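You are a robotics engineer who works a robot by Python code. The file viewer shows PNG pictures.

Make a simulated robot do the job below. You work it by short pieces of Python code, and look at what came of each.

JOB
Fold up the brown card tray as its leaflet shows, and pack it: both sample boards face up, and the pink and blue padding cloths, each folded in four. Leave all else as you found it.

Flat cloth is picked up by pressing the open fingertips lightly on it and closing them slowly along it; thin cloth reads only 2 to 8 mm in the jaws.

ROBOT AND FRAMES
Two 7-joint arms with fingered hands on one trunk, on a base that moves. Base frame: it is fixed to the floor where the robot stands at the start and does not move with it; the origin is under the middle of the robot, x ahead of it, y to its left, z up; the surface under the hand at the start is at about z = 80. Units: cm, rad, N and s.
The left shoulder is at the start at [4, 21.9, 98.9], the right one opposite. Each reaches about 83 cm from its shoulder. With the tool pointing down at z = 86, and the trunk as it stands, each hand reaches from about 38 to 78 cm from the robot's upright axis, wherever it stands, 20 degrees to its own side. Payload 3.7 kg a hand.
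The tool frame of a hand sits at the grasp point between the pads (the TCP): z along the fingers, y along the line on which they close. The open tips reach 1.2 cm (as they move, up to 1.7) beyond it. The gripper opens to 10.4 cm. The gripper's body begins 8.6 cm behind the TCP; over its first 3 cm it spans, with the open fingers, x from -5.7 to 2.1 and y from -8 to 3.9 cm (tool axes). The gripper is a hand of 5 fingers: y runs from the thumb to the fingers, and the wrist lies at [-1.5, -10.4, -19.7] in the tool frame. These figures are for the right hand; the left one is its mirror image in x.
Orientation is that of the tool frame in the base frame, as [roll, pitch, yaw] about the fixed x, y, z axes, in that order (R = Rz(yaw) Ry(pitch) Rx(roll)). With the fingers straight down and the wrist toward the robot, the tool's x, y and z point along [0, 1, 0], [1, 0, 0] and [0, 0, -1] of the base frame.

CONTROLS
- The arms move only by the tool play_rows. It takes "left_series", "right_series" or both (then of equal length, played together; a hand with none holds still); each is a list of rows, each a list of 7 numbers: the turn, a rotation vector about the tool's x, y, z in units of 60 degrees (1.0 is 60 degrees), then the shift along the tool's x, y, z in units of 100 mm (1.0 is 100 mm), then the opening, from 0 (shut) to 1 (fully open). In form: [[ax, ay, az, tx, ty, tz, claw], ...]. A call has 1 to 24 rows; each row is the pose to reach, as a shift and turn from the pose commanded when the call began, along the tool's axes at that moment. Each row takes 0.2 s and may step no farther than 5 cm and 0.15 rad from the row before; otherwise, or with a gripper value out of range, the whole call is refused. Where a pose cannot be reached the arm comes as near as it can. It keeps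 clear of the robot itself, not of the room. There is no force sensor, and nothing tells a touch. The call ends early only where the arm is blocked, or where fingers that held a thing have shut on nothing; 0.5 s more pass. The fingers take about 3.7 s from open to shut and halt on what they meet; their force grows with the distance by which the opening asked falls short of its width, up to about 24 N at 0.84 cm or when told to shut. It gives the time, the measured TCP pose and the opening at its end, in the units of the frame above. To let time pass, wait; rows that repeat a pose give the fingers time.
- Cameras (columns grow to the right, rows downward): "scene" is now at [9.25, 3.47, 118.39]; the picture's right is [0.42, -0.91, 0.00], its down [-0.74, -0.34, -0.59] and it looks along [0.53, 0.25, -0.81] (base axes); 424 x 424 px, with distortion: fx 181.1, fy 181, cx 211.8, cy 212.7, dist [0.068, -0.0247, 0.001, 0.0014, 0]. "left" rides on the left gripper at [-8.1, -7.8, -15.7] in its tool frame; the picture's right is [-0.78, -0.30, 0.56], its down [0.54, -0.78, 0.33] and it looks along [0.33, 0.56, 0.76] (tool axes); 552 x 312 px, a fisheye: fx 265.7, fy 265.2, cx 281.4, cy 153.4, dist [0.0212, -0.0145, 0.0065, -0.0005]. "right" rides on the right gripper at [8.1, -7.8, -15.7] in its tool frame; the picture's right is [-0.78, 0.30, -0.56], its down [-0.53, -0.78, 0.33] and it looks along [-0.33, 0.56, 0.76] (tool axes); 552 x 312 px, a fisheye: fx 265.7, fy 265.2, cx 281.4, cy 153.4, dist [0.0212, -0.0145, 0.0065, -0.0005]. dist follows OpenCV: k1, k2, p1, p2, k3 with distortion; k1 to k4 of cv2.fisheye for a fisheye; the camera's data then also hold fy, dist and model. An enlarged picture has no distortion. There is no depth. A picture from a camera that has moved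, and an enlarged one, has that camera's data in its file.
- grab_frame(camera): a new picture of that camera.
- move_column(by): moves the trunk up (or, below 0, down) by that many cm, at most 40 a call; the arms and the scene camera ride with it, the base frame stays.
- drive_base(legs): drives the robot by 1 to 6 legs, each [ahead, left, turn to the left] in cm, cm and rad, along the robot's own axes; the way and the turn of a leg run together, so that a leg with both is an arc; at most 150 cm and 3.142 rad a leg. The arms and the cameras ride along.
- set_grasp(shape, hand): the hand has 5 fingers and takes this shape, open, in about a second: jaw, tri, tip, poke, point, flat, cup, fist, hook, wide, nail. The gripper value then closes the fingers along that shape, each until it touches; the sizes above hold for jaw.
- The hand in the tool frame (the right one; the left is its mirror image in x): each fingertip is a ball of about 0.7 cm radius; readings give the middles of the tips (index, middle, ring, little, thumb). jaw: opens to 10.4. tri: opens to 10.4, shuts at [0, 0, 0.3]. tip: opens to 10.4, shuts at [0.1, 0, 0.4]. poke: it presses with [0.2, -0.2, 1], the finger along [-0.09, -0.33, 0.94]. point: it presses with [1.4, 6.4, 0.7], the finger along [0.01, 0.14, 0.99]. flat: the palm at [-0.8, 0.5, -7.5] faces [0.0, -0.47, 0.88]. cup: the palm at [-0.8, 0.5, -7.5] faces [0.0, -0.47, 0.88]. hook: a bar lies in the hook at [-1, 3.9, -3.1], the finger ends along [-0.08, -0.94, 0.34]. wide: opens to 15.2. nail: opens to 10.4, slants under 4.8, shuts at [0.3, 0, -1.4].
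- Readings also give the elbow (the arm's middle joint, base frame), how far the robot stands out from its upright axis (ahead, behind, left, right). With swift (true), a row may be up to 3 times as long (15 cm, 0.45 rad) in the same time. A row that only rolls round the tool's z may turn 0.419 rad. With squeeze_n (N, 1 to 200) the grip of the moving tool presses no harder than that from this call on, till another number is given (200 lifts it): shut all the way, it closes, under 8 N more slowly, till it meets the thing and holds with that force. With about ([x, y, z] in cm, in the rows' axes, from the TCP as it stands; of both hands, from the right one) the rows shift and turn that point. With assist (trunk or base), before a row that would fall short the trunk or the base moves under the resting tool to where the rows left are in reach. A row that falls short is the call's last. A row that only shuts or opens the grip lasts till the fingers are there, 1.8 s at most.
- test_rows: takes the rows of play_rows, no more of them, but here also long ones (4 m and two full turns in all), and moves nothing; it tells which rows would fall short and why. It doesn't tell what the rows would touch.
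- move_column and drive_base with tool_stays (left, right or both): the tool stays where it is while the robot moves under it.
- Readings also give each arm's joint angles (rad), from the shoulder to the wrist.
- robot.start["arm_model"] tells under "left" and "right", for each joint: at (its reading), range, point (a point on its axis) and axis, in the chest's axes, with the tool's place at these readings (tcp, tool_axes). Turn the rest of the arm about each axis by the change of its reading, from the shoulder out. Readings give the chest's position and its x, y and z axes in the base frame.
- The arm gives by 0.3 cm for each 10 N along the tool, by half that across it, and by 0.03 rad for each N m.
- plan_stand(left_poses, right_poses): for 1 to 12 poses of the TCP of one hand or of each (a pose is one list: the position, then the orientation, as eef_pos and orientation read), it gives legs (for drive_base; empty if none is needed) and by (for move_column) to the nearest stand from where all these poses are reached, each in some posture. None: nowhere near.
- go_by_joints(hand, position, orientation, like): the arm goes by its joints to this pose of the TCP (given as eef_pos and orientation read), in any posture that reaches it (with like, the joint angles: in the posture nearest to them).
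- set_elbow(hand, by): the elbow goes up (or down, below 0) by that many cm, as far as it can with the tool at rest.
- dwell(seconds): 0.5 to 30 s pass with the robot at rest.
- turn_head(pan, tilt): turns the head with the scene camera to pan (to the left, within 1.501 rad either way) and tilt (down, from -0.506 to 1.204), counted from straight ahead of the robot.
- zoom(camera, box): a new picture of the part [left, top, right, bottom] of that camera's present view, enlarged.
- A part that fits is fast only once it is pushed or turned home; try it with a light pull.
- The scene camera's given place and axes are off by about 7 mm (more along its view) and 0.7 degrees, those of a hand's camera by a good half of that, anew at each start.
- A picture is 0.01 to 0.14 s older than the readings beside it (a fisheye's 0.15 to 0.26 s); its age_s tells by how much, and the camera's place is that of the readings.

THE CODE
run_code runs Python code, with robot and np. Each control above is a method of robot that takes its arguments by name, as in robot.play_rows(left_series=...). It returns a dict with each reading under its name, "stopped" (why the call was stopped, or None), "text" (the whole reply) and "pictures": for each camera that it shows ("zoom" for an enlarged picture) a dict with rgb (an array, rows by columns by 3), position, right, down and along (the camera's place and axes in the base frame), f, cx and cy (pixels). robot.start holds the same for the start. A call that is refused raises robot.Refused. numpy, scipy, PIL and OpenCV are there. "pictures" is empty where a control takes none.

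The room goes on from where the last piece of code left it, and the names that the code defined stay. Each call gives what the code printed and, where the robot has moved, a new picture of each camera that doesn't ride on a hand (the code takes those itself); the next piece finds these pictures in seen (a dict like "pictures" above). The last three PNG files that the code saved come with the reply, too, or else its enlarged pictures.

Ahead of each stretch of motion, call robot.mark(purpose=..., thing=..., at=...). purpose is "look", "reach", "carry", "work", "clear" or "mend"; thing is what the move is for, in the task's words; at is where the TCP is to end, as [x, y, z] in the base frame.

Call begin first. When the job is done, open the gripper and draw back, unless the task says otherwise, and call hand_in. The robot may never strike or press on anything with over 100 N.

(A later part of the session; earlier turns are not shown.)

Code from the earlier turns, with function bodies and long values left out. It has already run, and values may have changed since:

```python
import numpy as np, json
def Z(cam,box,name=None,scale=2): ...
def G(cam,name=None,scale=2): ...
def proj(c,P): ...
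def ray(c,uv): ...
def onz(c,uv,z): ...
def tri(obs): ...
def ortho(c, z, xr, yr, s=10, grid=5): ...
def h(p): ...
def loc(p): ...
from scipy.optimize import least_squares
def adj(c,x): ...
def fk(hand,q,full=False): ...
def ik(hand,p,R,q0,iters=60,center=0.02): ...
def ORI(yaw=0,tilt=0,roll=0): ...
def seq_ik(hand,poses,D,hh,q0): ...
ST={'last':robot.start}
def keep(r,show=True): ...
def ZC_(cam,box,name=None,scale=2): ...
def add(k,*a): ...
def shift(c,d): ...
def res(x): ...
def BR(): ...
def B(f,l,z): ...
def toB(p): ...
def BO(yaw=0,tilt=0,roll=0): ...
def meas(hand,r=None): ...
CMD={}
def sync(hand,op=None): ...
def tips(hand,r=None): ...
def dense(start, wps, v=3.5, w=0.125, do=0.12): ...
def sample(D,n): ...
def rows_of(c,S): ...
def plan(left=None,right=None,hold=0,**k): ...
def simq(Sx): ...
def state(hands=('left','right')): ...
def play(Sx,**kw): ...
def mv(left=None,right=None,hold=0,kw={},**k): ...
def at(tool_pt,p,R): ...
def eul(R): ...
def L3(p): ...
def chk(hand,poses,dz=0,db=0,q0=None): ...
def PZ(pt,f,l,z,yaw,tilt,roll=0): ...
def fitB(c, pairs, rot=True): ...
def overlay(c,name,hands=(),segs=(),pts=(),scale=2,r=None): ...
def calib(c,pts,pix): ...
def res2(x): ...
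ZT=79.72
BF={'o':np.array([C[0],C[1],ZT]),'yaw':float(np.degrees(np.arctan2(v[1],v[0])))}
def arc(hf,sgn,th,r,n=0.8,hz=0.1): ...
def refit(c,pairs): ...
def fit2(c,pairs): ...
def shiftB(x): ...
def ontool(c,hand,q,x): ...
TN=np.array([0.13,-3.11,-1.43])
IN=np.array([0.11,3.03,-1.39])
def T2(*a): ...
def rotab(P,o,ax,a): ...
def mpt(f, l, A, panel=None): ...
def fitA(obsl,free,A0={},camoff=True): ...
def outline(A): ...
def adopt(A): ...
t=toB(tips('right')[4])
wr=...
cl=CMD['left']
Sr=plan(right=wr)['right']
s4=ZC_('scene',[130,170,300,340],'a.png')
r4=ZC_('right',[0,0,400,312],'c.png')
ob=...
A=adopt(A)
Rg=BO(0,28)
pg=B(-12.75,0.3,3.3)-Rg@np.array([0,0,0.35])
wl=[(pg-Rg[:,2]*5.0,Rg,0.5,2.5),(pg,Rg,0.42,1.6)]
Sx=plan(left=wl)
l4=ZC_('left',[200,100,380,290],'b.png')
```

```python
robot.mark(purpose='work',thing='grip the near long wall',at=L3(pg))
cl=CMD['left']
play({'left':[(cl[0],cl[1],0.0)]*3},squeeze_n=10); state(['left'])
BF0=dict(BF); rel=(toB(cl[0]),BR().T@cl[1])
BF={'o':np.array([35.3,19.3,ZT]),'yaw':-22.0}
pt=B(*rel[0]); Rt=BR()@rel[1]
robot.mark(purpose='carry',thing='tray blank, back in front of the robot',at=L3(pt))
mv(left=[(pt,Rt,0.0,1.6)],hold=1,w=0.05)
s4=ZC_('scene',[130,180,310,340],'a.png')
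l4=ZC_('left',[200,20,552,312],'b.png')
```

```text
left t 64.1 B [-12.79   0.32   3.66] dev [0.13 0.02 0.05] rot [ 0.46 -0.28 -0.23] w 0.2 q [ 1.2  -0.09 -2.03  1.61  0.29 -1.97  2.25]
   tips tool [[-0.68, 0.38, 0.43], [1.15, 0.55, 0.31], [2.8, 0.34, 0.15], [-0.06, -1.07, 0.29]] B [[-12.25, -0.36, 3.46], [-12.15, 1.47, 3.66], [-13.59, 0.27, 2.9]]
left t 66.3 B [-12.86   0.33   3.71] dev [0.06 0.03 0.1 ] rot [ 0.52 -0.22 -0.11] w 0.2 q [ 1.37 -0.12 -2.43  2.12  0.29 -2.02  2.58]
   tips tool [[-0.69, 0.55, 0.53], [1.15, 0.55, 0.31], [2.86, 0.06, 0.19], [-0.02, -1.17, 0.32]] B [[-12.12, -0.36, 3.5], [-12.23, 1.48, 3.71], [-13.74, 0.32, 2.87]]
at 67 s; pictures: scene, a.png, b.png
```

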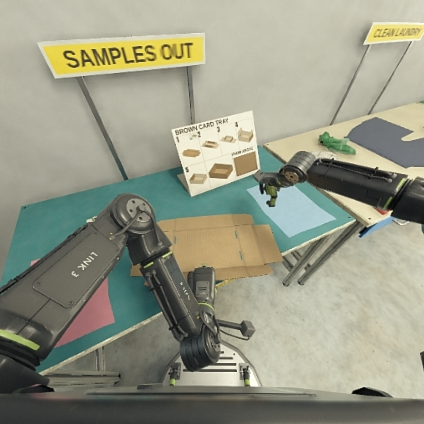

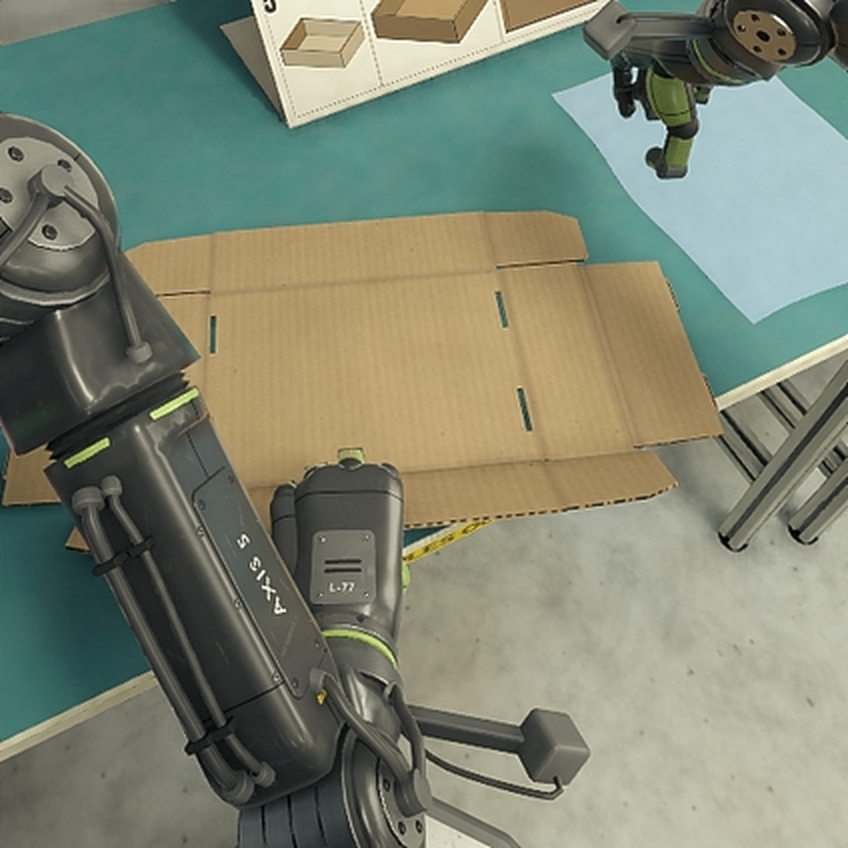

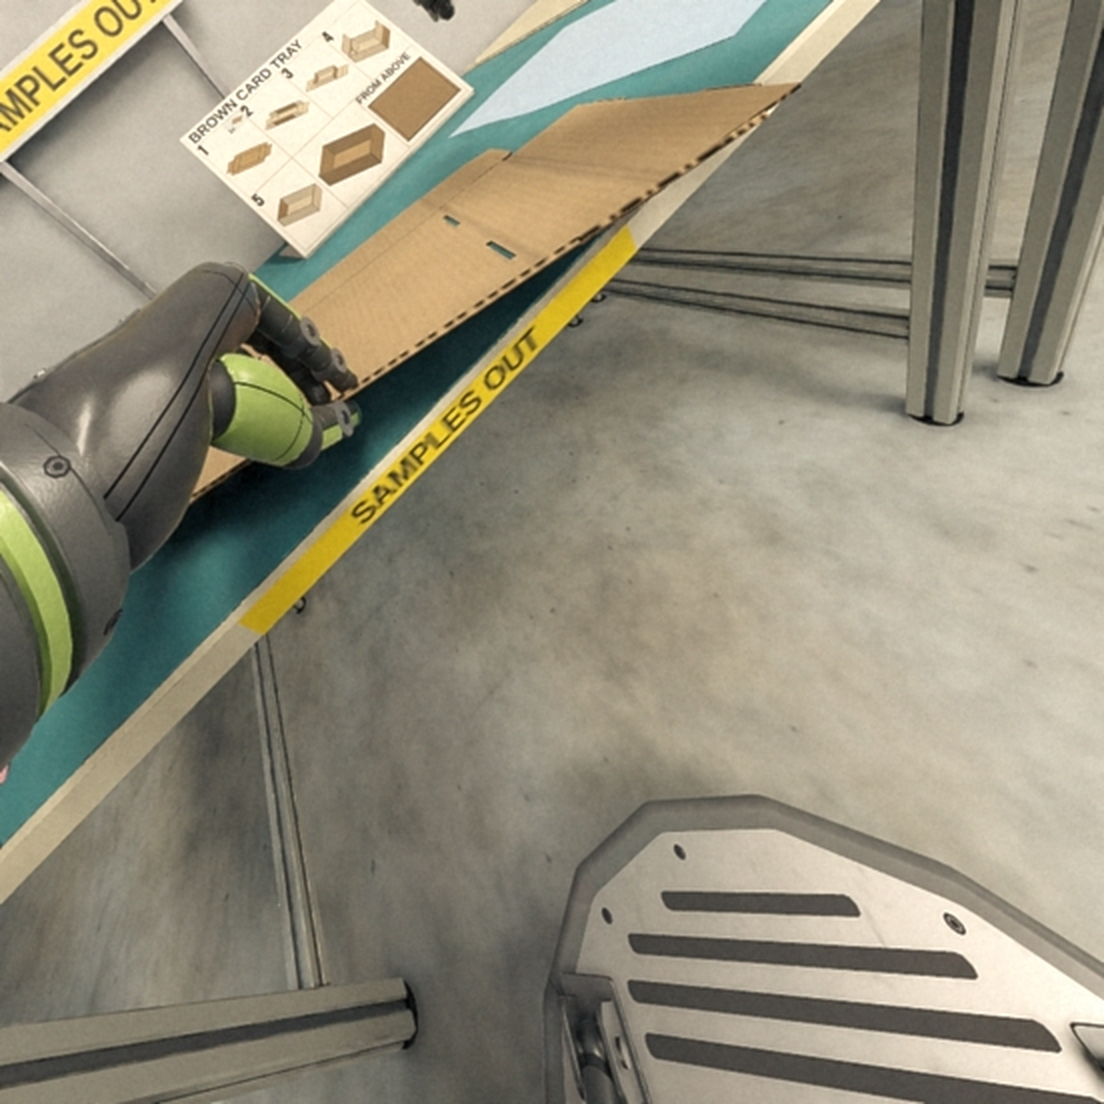

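```python
ob=[((6.53,12.15),s4,(213,316)),((2.9,12.15),s4,(213,353)),((6.53,-12.15),s4,(499,292)),((2.9,-12.15),s4,(505,326)),((-2.9,-12.15),s4,(520,389)),((-6.53,-12.15),s4,(529,431)),((9.07,-12.55),s4,(496,267)),((9.07,12.55),s4,(210,292)),
((15.65,-12.52),s4,(483,212)),((15.65,12.52),s4,(212,233)),((-8.3,26.83),s4,(2,503)),((8.3,-26.83),s4,(658,262)),((-8.3,-26.83),s4,(723,434)),((-13.9,20.95),s4,(66,544)),((-13.9,-20.95),s4,(678,484))]
A=fitA(ob,['f','l','yaw','wN'],A0={'wN':40},camoff=False)
A=adopt(A); print(BF)
def test(hand,poses):
    S_=[(p,R,CMD[hand][2]) for p,R in poses]
    r=robot.test_rows(**{hand+'_series':rows_of(CMD[hand],S_)}); print(r['text'])
test('right',[PZ(IN,18.5,-9,7,0,-20),PZ(IN,18,-8,1.2,0,-22),PZ(IN,14,-8,1.2,0,-22),PZ(IN,10,-8,5.5,0,-15),PZ(IN,5.5,-8,4.5,0,-15)])
print(ST['last']['trunk travel left (down, up)'])
```

```text
{'wN': 37.21, 'f': -0.11, 'l': 0.65, 'yaw': 4.29} rms 0.31 off [[-0.0, 0.0, 0.0]]
{'o': array([35.44, 19.95, 79.72]), 'yaw': -17.710152081389577}
every row is in reach
right fingertips at the last pose, as now bent (base frame): [[38.3, 10.7, 84.1], [35.6, 10.5, 88.2], [35.1, 9.0, 89.2], [34.8, 7.8, 89.8], [32.7, 12.5, 85.8]]
[-43.6, 3.6]
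at 67 s; pictures: scene
```

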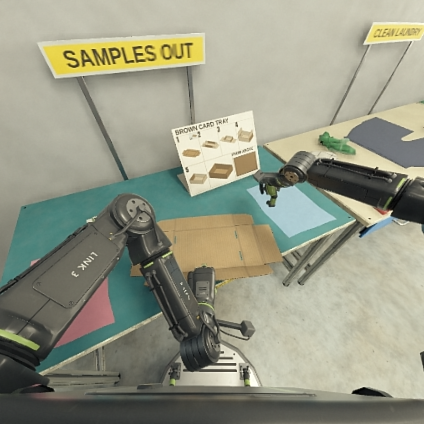

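```python
cl=CMD['left']
wr=[(*PZ(IN,16,-12,9,0,-20),.45,3.5),(*PZ(IN,18.3,-8.3,4.5,0,-25),.45,2.5),(*PZ(IN,18.0,-8,1.5,0,-25),.45,1.2)]
robot.mark(purpose='reach',thing='under the far long wall',at=L3(wr[-1][0]))
mv(left=[(cl[0]+BR()@[-0.5,0,-0.9],None,0.0)],right=wr,hold=1)
r4=ZC_('right',[130,60,360,312],'a.png')
l4=ZC_('left',[290,0,480,170],'b.png')
```

```text
left t 69.9 B [-13.19   0.61   3.11] dev [0.1 0.  0.4] rot [ 0.63 -0.85 -0.11] w 0.26 q [ 1.35 -0.14 -2.45  2.1   0.29 -2.03  2.6 ]
   tips tool [[-0.51, 0.58, 0.44], [1.15, 0.55, 0.31], [2.84, 0.26, -0.05], [-0.01, -1.27, 0.18]] B [[-12.52, 0.05, 3.0], [-12.48, 1.71, 3.12], [-14.22, 0.69, 2.34]]
right t 69.9 B [14.58 -8.05  1.4 ] dev [-0.09  0.06 -0.12] rot [-0.29  0.02 -0.1 ] w 4.7 q [ 1.28 -0.2  -1.34  0.09  1.2  -1.11  0.22]
   tips tool [[0.1, 3.1, -1.39], [-0.86, -0.38, -4.74], [-2.47, -0.67, -5.56], [0.16, -3.14, -1.56]] B [[17.97, -7.96, 1.35], [16.24, -8.89, 5.86], [12.39, -7.88, 4.14]]
at 70 s; pictures: scene, a.png, b.png
```

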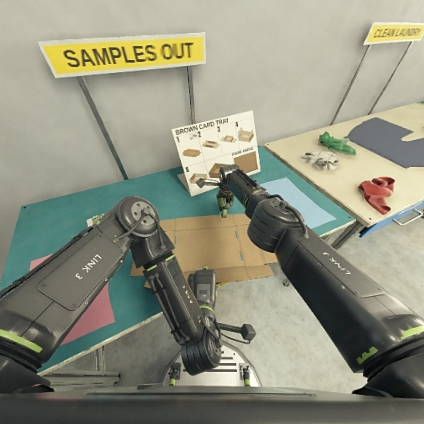

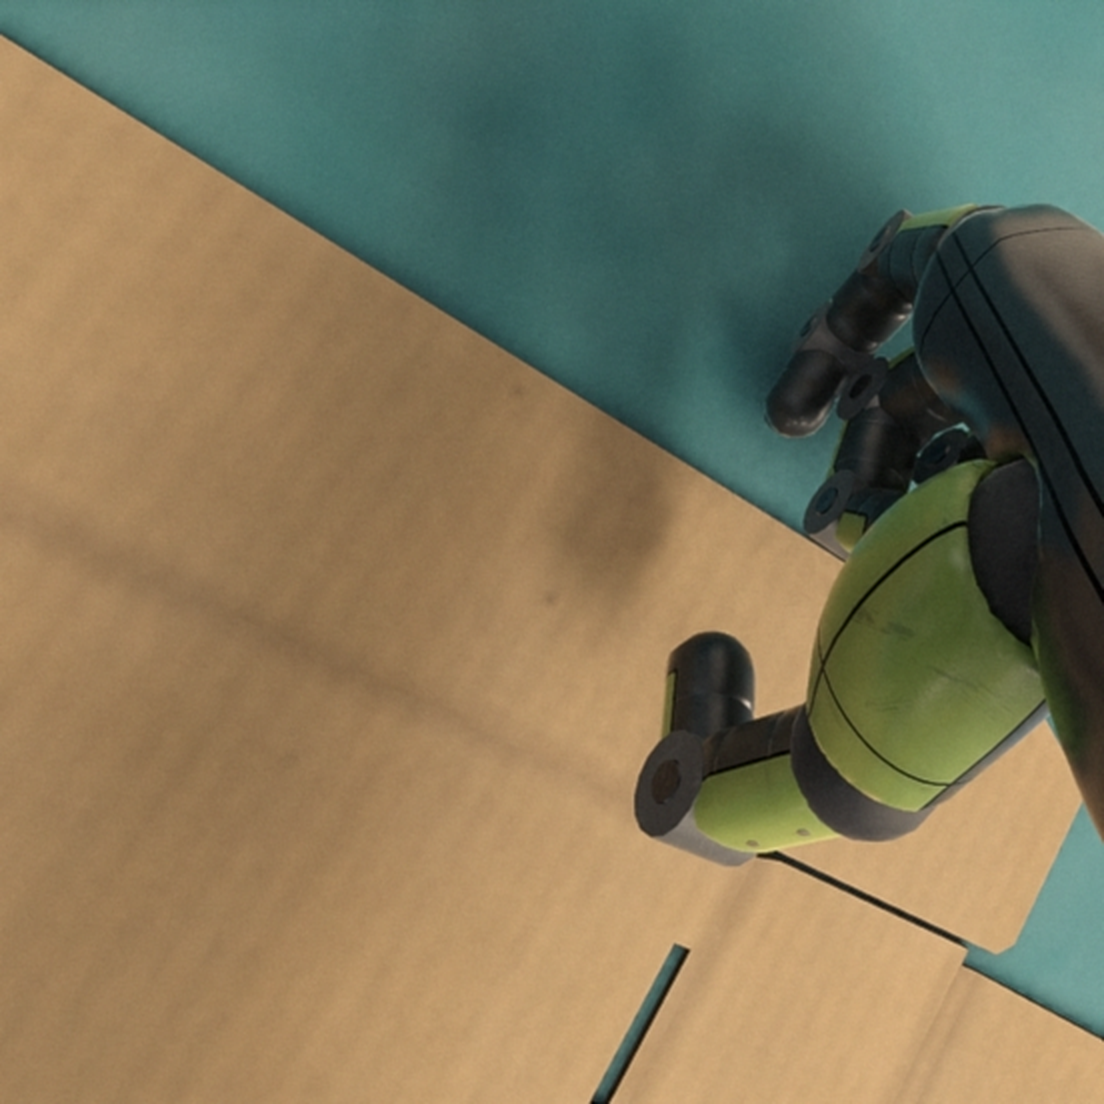

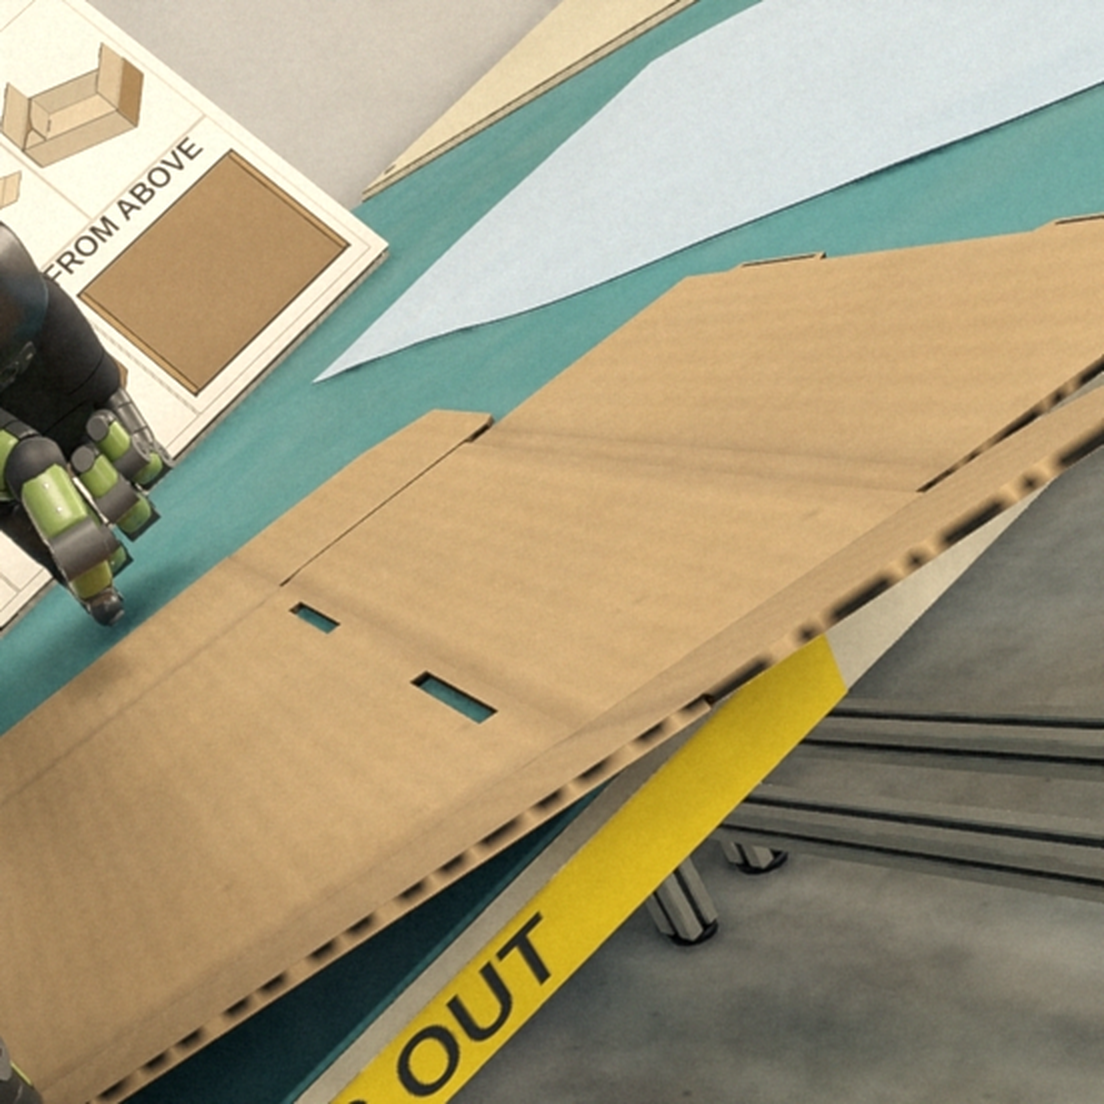

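```python
robot.mark(purpose='work',thing='rock the blank so its far edge rises',at=L3(CMD['left'][0]+[0,0,-0.9]))
cl=CMD['left']
mv(left=[(cl[0]+BR()@[-0.3,0,-0.9],BO(4,26),0.0,0.5)],hold=1)
r4=ZC_('right',[130,60,360,312],'a.png')
l4=ZC_('left',[260,0,450,170],'b.png')
```

```text
left t 70.9 B [-13.41   0.55   2.4 ] dev [ 0.19 -0.05  0.59] rot [ 0.72 -1.38 -0.38] w 0.35 q [ 1.36 -0.23 -2.43  2.02  0.5  -2.04  2.73]
   tips tool [[-0.6, 0.4, 0.44], [1.1, 0.7, 0.36], [2.75, 0.54, 0.11], [0.2, -1.76, 0.38]] B [[-12.81, -0.01, 2.19], [-12.69, 1.7, 2.41], [-14.81, 0.68, 1.25]]
at 71 s; pictures: scene, a.png, b.png
```

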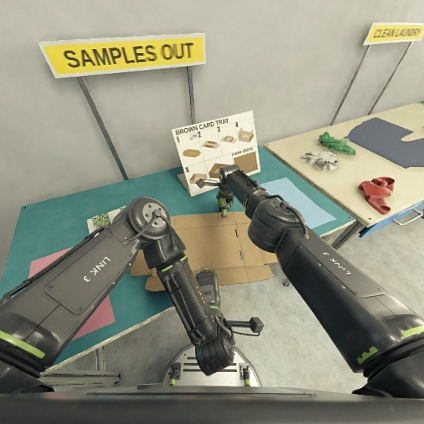

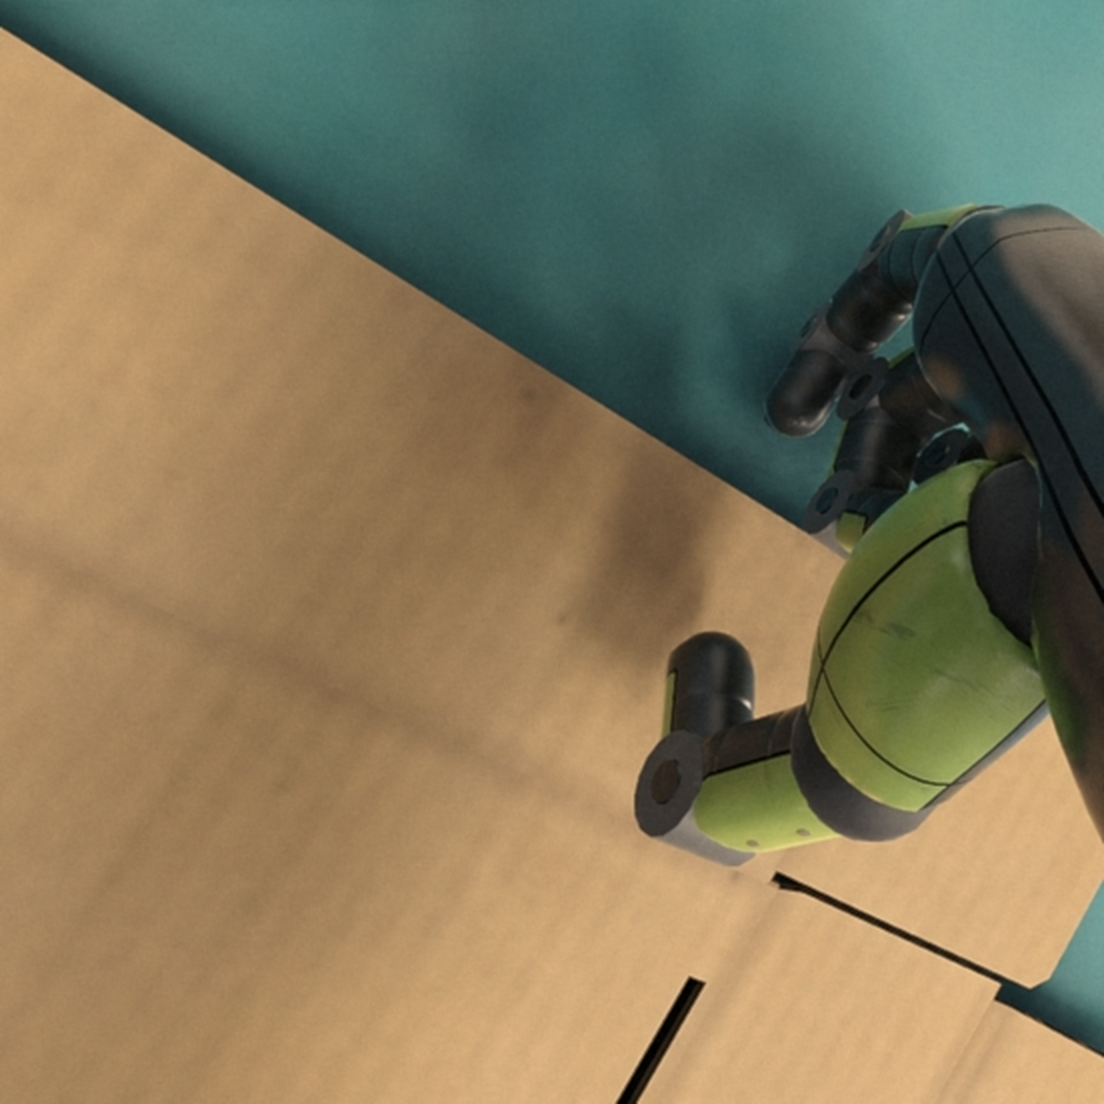

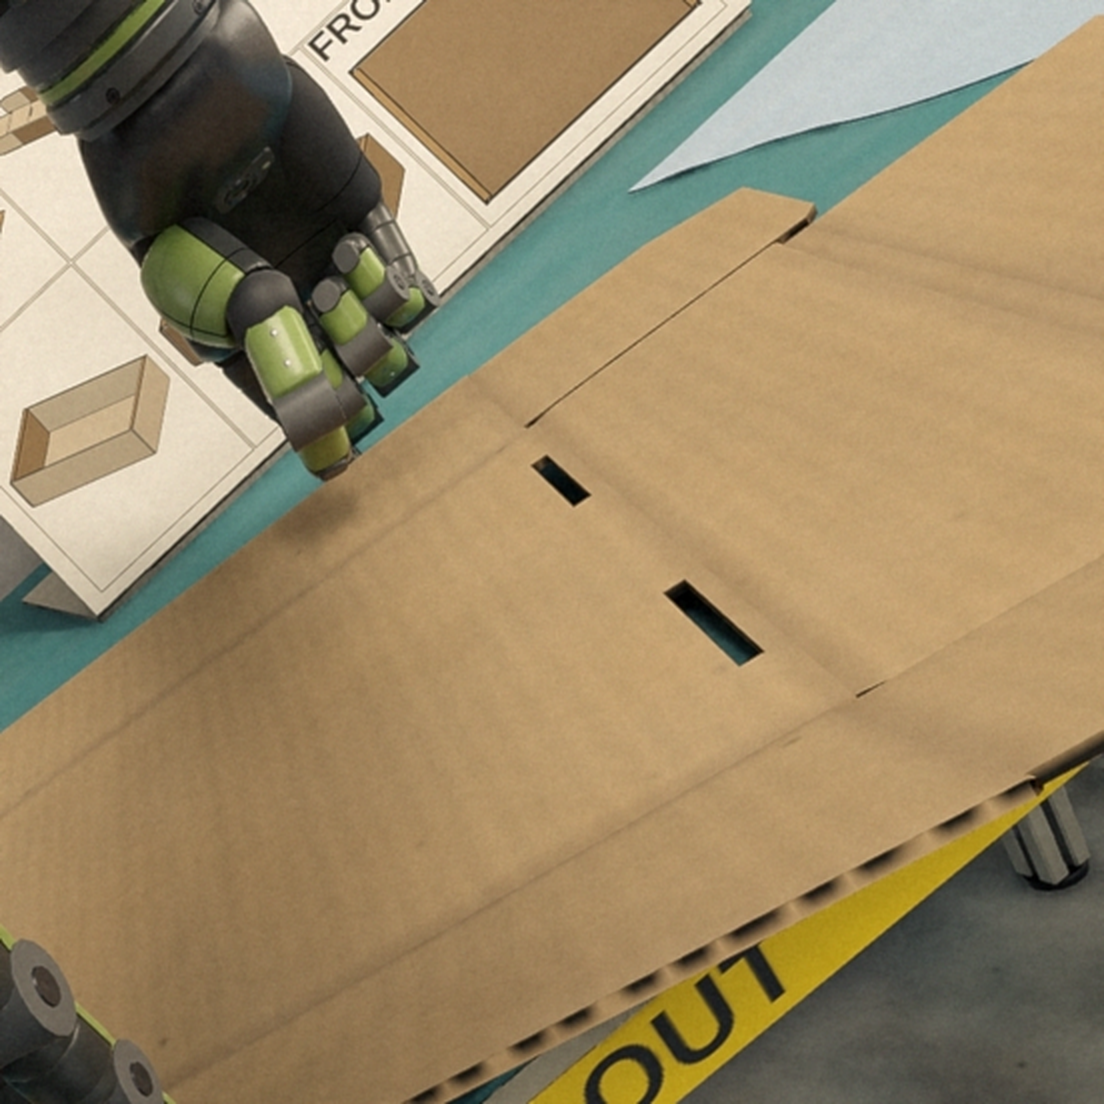

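```python
pp=[((518,390),(527,395)),((550,599),(564,620)),((682,946),(695,980)),((965,945),(999,983)),((997,953),(1028,988)),((757,855),(774,878))]
P_=np.array([toB(onz(r4,h(a),ZT+.16)) for a,b in pp]); print(P_)
def rs(x):
    Q=rotab(P_,np.array([-9,0,0]),[0,-1,0],x[0]); Q=rotab(Q,np.array([-13,0,0]),[0,0,1],x[3])+[x[1],x[2],0]
    return np.r_[np.concatenate([proj(r4,B(*q))[0]-h(b) for q,(a,b) in zip(Q,pp)]),x[2]/0.2]
o=least_squares(rs,np.zeros(4)); print(o.x,o.fun,'edge height',24.65*np.sin(np.radians(o.x[0])))
print([toB(onz(r4,h(q),ZT+.16+24.65*np.sin(np.radians(o.x[0])))) for q in [(0,27),(800,529)]])
```

```text
[[ 15.05  -3.     0.16]
 [ 11.75  -5.88   0.16]
 [  6.56 -12.68   0.16]
 [  9.13 -20.06   0.16]
 [  9.29 -21.15   0.16]
 [  8.95 -13.3    0.16]]
[ 4.2   0.02  0.11 -0.08] [ 0.99 -0.49 -1.51 -0.55  0.26 -0.67 -1.91 -2.07  0.37 -0.45  1.76  4.19  0.55] edge height 1.8052876672538372
[array([15.46,  6.76,  1.97]), array([15.59, -9.2 ,  1.97])]
at 71 s; pictures: none, as the robot has not moved
```

```python
wr=[(*PZ(IN,17.2,-8,1.15,0,-26),.45,0.9),(*PZ(IN,15.2,-8,1.15,0,-27),.45,0.9),(*PZ(IN,14.2,-8,1.45,0,-27),.45,0.7)]
robot.mark(purpose='reach',thing='under the far long wall',at=L3(wr[-1][0]))
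mv(right=wr)
cl=CMD['left']; p_,R_=meas('left')
p1=cl[0]+BR()@[0.6,0,1.7]
wl=[(p1,None,0.0,0.9),(p1,None,0.3),(p1-cl[1][:,2]*4.5,None,0.5,2),(B(-9,6,12),BO(-45,10),0.8,3),(B(-1.9,4,7),BO(-88,0),1.0,3)]
robot.mark(purpose='reach',thing='base of the tray, to hold it down',at=L3(wl[-1][0]))
Sx=plan(left=wl,hold=1,do=0.1); print(len(Sx['left']))
print(robot.test_rows(left_series=rows_of(CMD['left'],Sx['left'][3::3]))['text'])
r4=ZC_('right',[130,60,360,312],'a.png')
```

```text
right t 72.3 B [11.06 -8.14  1.64] dev [ 0.19 -0.03  0.05] rot [-0.34 -0.21 -0.1 ] w 4.78 q [ 1.21  0.09 -1.35  0.74  1.09 -1.27  0.56]
   tips tool [[-0.05, 3.44, -1.22], [-0.86, -0.38, -4.74], [-2.47, -0.67, -5.56], [0.16, -3.14, -1.56]] B [[14.68, -8.2, 1.18], [12.85, -8.97, 6.05], [8.96, -7.96, 4.45]]
22
every row is in reach
left fingertips at the last pose, as now bent (base frame): [[34.1, 24.2, 86.3], [35.8, 23.3, 86.4], [37.4, 23.2, 86.6], [39.0, 23.0, 87.9], [35.5, 26.1, 86.3]]
at 72 s; pictures: scene, a.png
```

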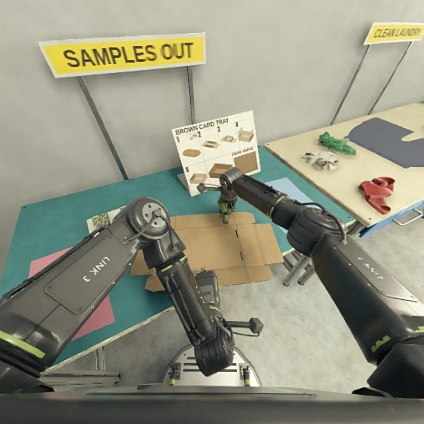

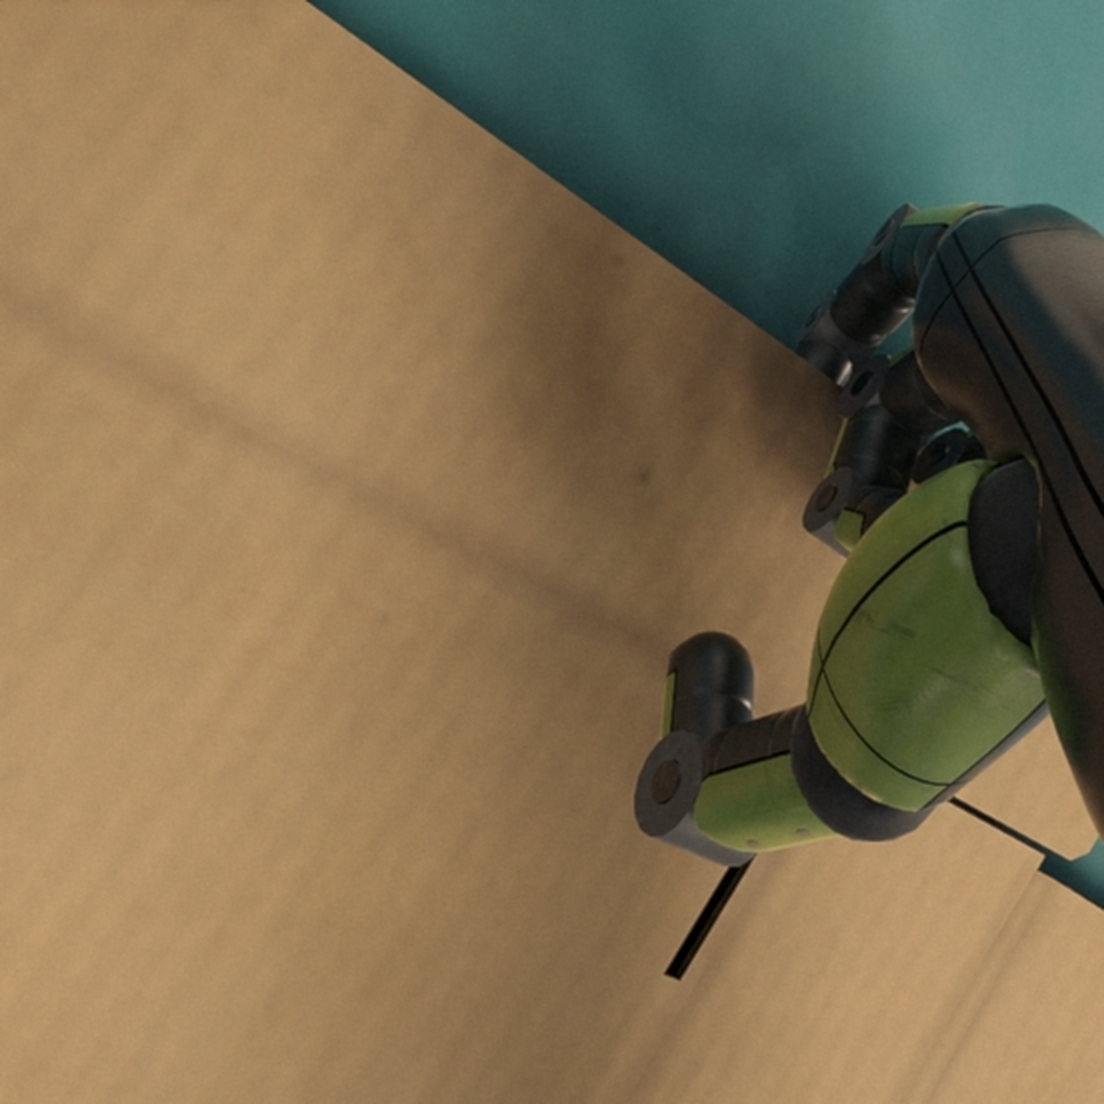

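```python
cl=CMD['left']; p1=cl[0]+BR()@[0.35,0,1.5]
wl=[(p1,None,0.0,0.9),(p1,None,0.3),(p1-cl[1][:,2]*4.5,None,0.5,2),(B(-9,6,12),BO(-45,10),0.8,3),(B(-1.9,4,6),BO(-88,0),1.0,3)]
mv(left=wl,hold=1,do=0.1)
r=keep(robot.set_grasp(shape='wide',hand='left')); state(['left','right']); print(r['left_fingertips'])
r4=ZC_('right',[0,60,360,312],'a.png')
s4=ZC_('scene',[130,180,310,340],'b.png')
l4=ZC_('left',[200,20,450,312],'c.png')
```

```text
left t 78.0 B [-1.84  4.16  6.03] dev [0.06 0.16 0.03] rot [0.21 0.01 0.13] w 9.89 q [ 1.85  0.39 -2.48  1.71 -0.41  0.25  1.94]
   tips tool [[-0.52, 5.89, 0.31], [1.06, 5.92, 0.43], [2.82, 6.06, 0.07], [0.09, -5.93, 0.22]] B [[-2.14, -1.74, 5.7], [-0.56, -1.71, 5.58], [-1.97, 10.09, 5.83]]
left t 78.9 B [-1.83  4.12  6.01] dev [0.07 0.12 0.01] rot [ 0.1  -0.11  0.01] w 15.14 q [ 1.85  0.39 -2.48  1.71 -0.41  0.24  1.94]
   tips tool [[-0.57, 8.18, -1.33], [1.04, 8.21, -1.27], [2.84, 8.18, -1.59], [-0.28, -8.31, -1.45]] B [[-2.12, -4.08, 7.33], [-0.51, -4.05, 7.27], [-2.41, 12.41, 7.47]]
right t 78.9 B [10.97 -7.99  1.5 ] dev [ 0.1   0.12 -0.09] rot [-0.29  0.08 -0.04] w 4.67 q [ 1.2   0.09 -1.35  0.75  1.09 -1.27  0.56]
   tips tool [[0.05, 3.08, -1.42], [-0.93, -0.23, -4.67], [-2.47, -0.67, -5.56], [0.16, -3.14, -1.56]] B [[14.35, -7.94, 1.36], [12.89, -8.9, 5.77], [8.88, -7.81, 4.32]]
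[[-0.57, 8.18, -1.33], [1.04, 8.21, -1.27], [2.84, 8.18, -1.59], [4.53, 7.48, -3.4], [-0.28, -8.31, -1.45]]
at 79 s; pictures: scene, a.png, b.png, c.png
```

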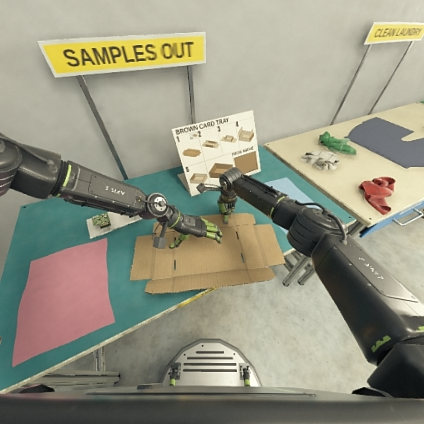

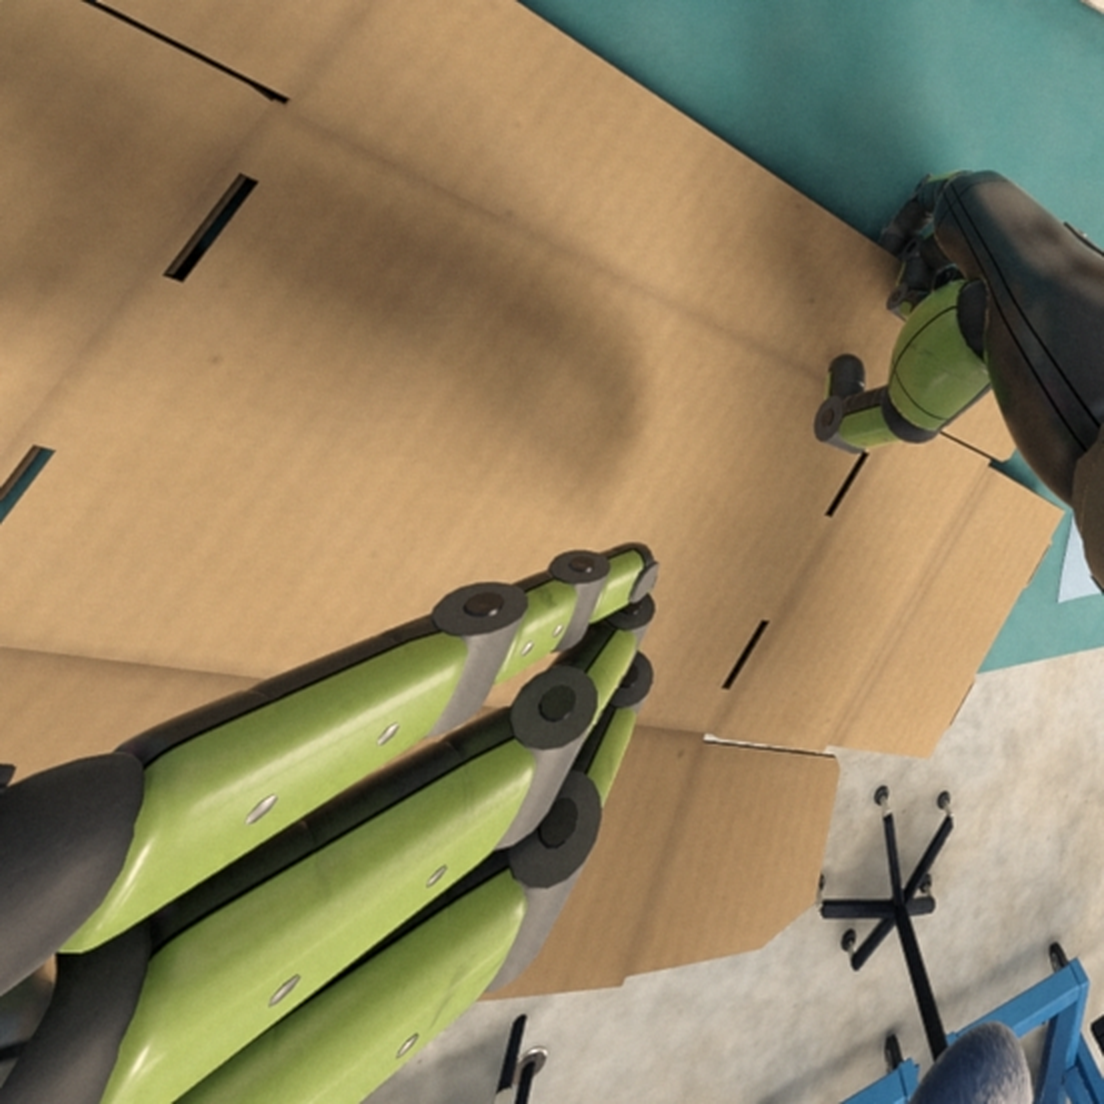

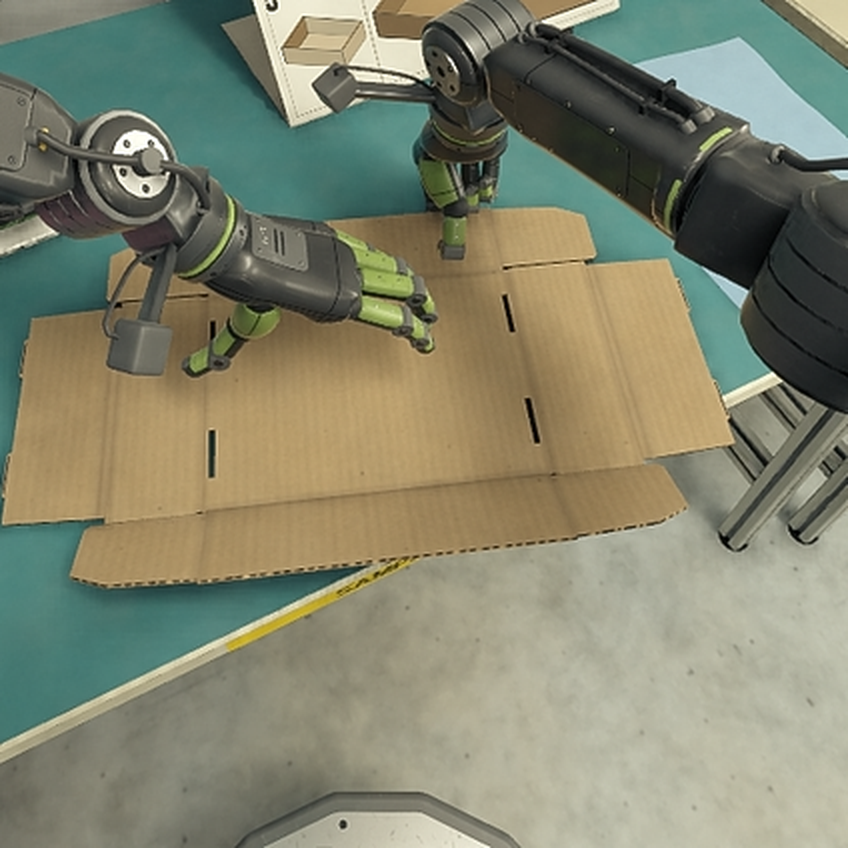

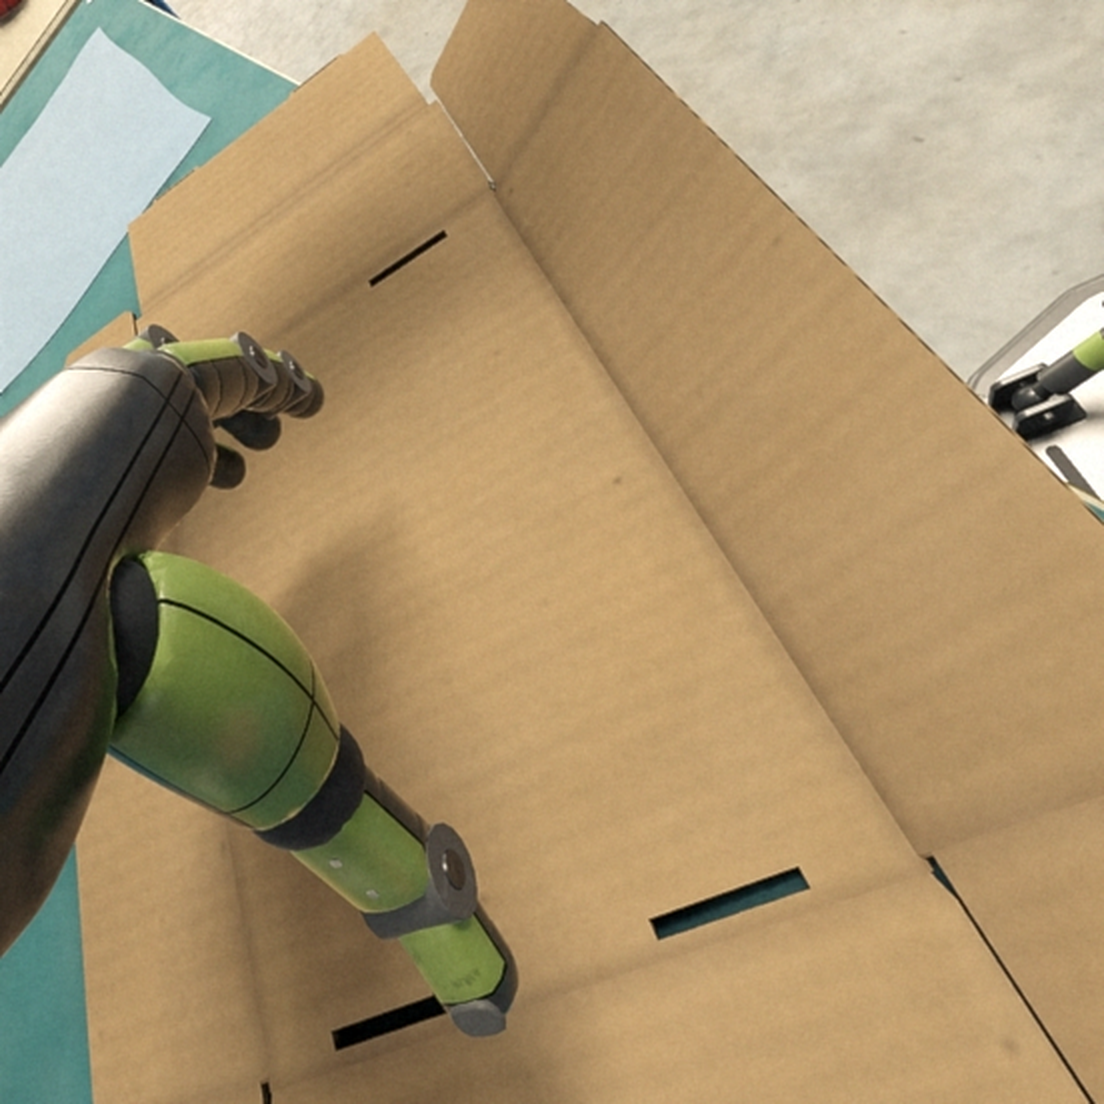

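```python
ob=[((-2.9,12.15),s4,(212,430)),((-6.53,12.15),s4,(211,477)),((6.53,-12.15),s4,(505,295)),((2.9,-12.15),s4,(512,331)),((-2.9,-12.15),s4,(528,398)),((-6.53,-12.15),s4,(538,442)),((9.07,-12.55),s4,(502,268)),((9.07,12.55),s4,(209,295)),
((15.65,-12.52),s4,(492,207)),((-8.3,26.83),s4,(2,524)),((8.3,26.83),s4,(32,318)),((8.3,-26.83),s4,(667,259)),((-8.3,-26.83),s4,(735,443)),((-13.9,20.95),s4,(70,577)),((-13.9,-20.95),s4,(688,510)),((-15.65,12.52),s4,(197,583)),
((-2.9,12.15),l4,(653,929)),((-6.53,12.15),l4,(804,877)),((6.53,12.15),l4,(335,1040)),((-9.07,12.55),l4,(929,856)),((-2.9,-12.15),l4,(371,284)),((-6.53,-12.15),l4,(446,233)),((-9.07,-12.55),l4,(494,190)),((-15.65,-12.52),l4,(603,21)),((-8.3,-26.83),l4,(374,31)),((8.3,-26.83),l4,(128,224))]
A=fitA(ob,['f','l','z','yaw','pitch','roll','wN'],A0={'wN':40})
A=adopt(A); print(BF); state()
print([toB(onz(r4,h(q),ZT+2.2)) for q in [(522,0),(880,245)]])
```

```text
{'wN': 32.47, 'f': -0.96, 'l': -0.07, 'z': 0.65, 'yaw': 0.61, 'pitch': -5.25, 'roll': -0.19} rms 0.59 off [[-0.24, -0.04, 0.05], [0.24, 0.04, -0.05]]
{'o': array([34.51, 20.17, 79.72]), 'yaw': -17.101278729839912}
left t 78.9 B [-0.83  4.2   6.01] dev [0.07 0.12 0.01] rot [ 0.09 -0.11  0.01] w 15.14 q [ 1.85  0.39 -2.48  1.71 -0.41  0.24  1.94]
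   tips tool [[-0.57, 8.18, -1.33], [1.04, 8.21, -1.27], [2.84, 8.18, -1.59], [-0.28, -8.31, -1.45]] B [[-1.2, -3.99, 7.33], [0.41, -3.98, 7.27], [-1.31, 12.5, 7.47]]
right t 78.9 B [11.84 -8.04  1.5 ] dev [ 0.1   0.12 -0.09] rot [-0.29  0.08 -0.04] w 4.67 q [ 1.2   0.09 -1.35  0.75  1.09 -1.27  0.56]
   tips tool [[0.05, 3.08, -1.42], [-0.93, -0.23, -4.67], [-2.47, -0.67, -5.56], [0.16, -3.14, -1.56]] B [[15.23, -8.03, 1.36], [13.75, -8.97, 5.77], [9.76, -7.84, 4.32]]
[array([15.26,  8.73,  2.2 ]), array([15.36, -7.18,  2.2 ])]
at 79 s; pictures: none, as the robot has not moved
```

```python
sync('left')
WM=np.array([-0.42,-0.06,-1.39])  # middle between the wide index and thumb tips
def WL(f,l,z,yaw=-90,tilt=0.5,roll=8): return PZ(WM,f,l,z,yaw,tilt,roll)
robot.mark(purpose='work',thing='hold the base of the tray down',at=L3(WL(-2,3.6,0.35)[0]))
mv(left=[(*WL(-2,3.6,2.2),1.,2.0),(*WL(-2,3.6,1.1),1.,0.6)])
mv(left=[(*WL(-2,3.6,0.3),1.,0.3)],right=[(*PZ(IN,13.8,-8.1,1.55,0,-31),.45,0.45)],hold=1)
r4=ZC_('right',[0,60,360,312],'a.png')
s4=ZC_('scene',[130,180,310,340],'b.png')
```

```text
left t 80.4 B [-1.35  3.57 -0.01] dev [0.05 0.04 0.21] rot [ 0.07  0.09 -0.09] w 15.2 q [ 1.71  0.34 -2.52  1.7  -0.47  0.    1.85]
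   tips tool [[-0.59, 8.16, -1.52], [1.07, 8.29, -1.37], [2.8, 8.35, -1.66], [-0.04, -8.39, -1.6]] B [[-2.15, -4.57, 1.48], [-0.49, -4.71, 1.56], [-1.59, 11.98, 1.51]]
left t 81.7 B [-1.38  3.36 -0.51] dev [ 0.01 -0.16  0.51] rot [ 0.18 -0.02 -0.42] w 15.17 q [ 1.7   0.34 -2.51  1.69 -0.47  0.    1.85]
   tips tool [[-0.65, 8.31, -1.39], [1.1, 8.49, -1.37], [2.8, 8.35, -1.66], [-0.04, -8.39, -1.6]] B [[-2.27, -4.93, 0.82], [-0.54, -5.12, 1.05], [-1.58, 11.77, 1.02]]
right t 81.7 B [10.6  -8.29  1.78] dev [ 0.11 -0.08 -0.14] rot [-0.29  0.2  -0.42] w 4.78 q [ 1.21  0.08 -1.34  0.71  1.13 -1.34  0.52]
   tips tool [[-0.02, 3.4, -1.31], [-0.75, -0.37, -4.69], [-2.47, -0.67, -5.56], [0.16, -3.14, -1.56]] B [[14.19, -8.34, 1.14], [12.71, -9.03, 5.99], [8.72, -8.1, 4.74]]
at 82 s; pictures: scene, a.png, b.png
```

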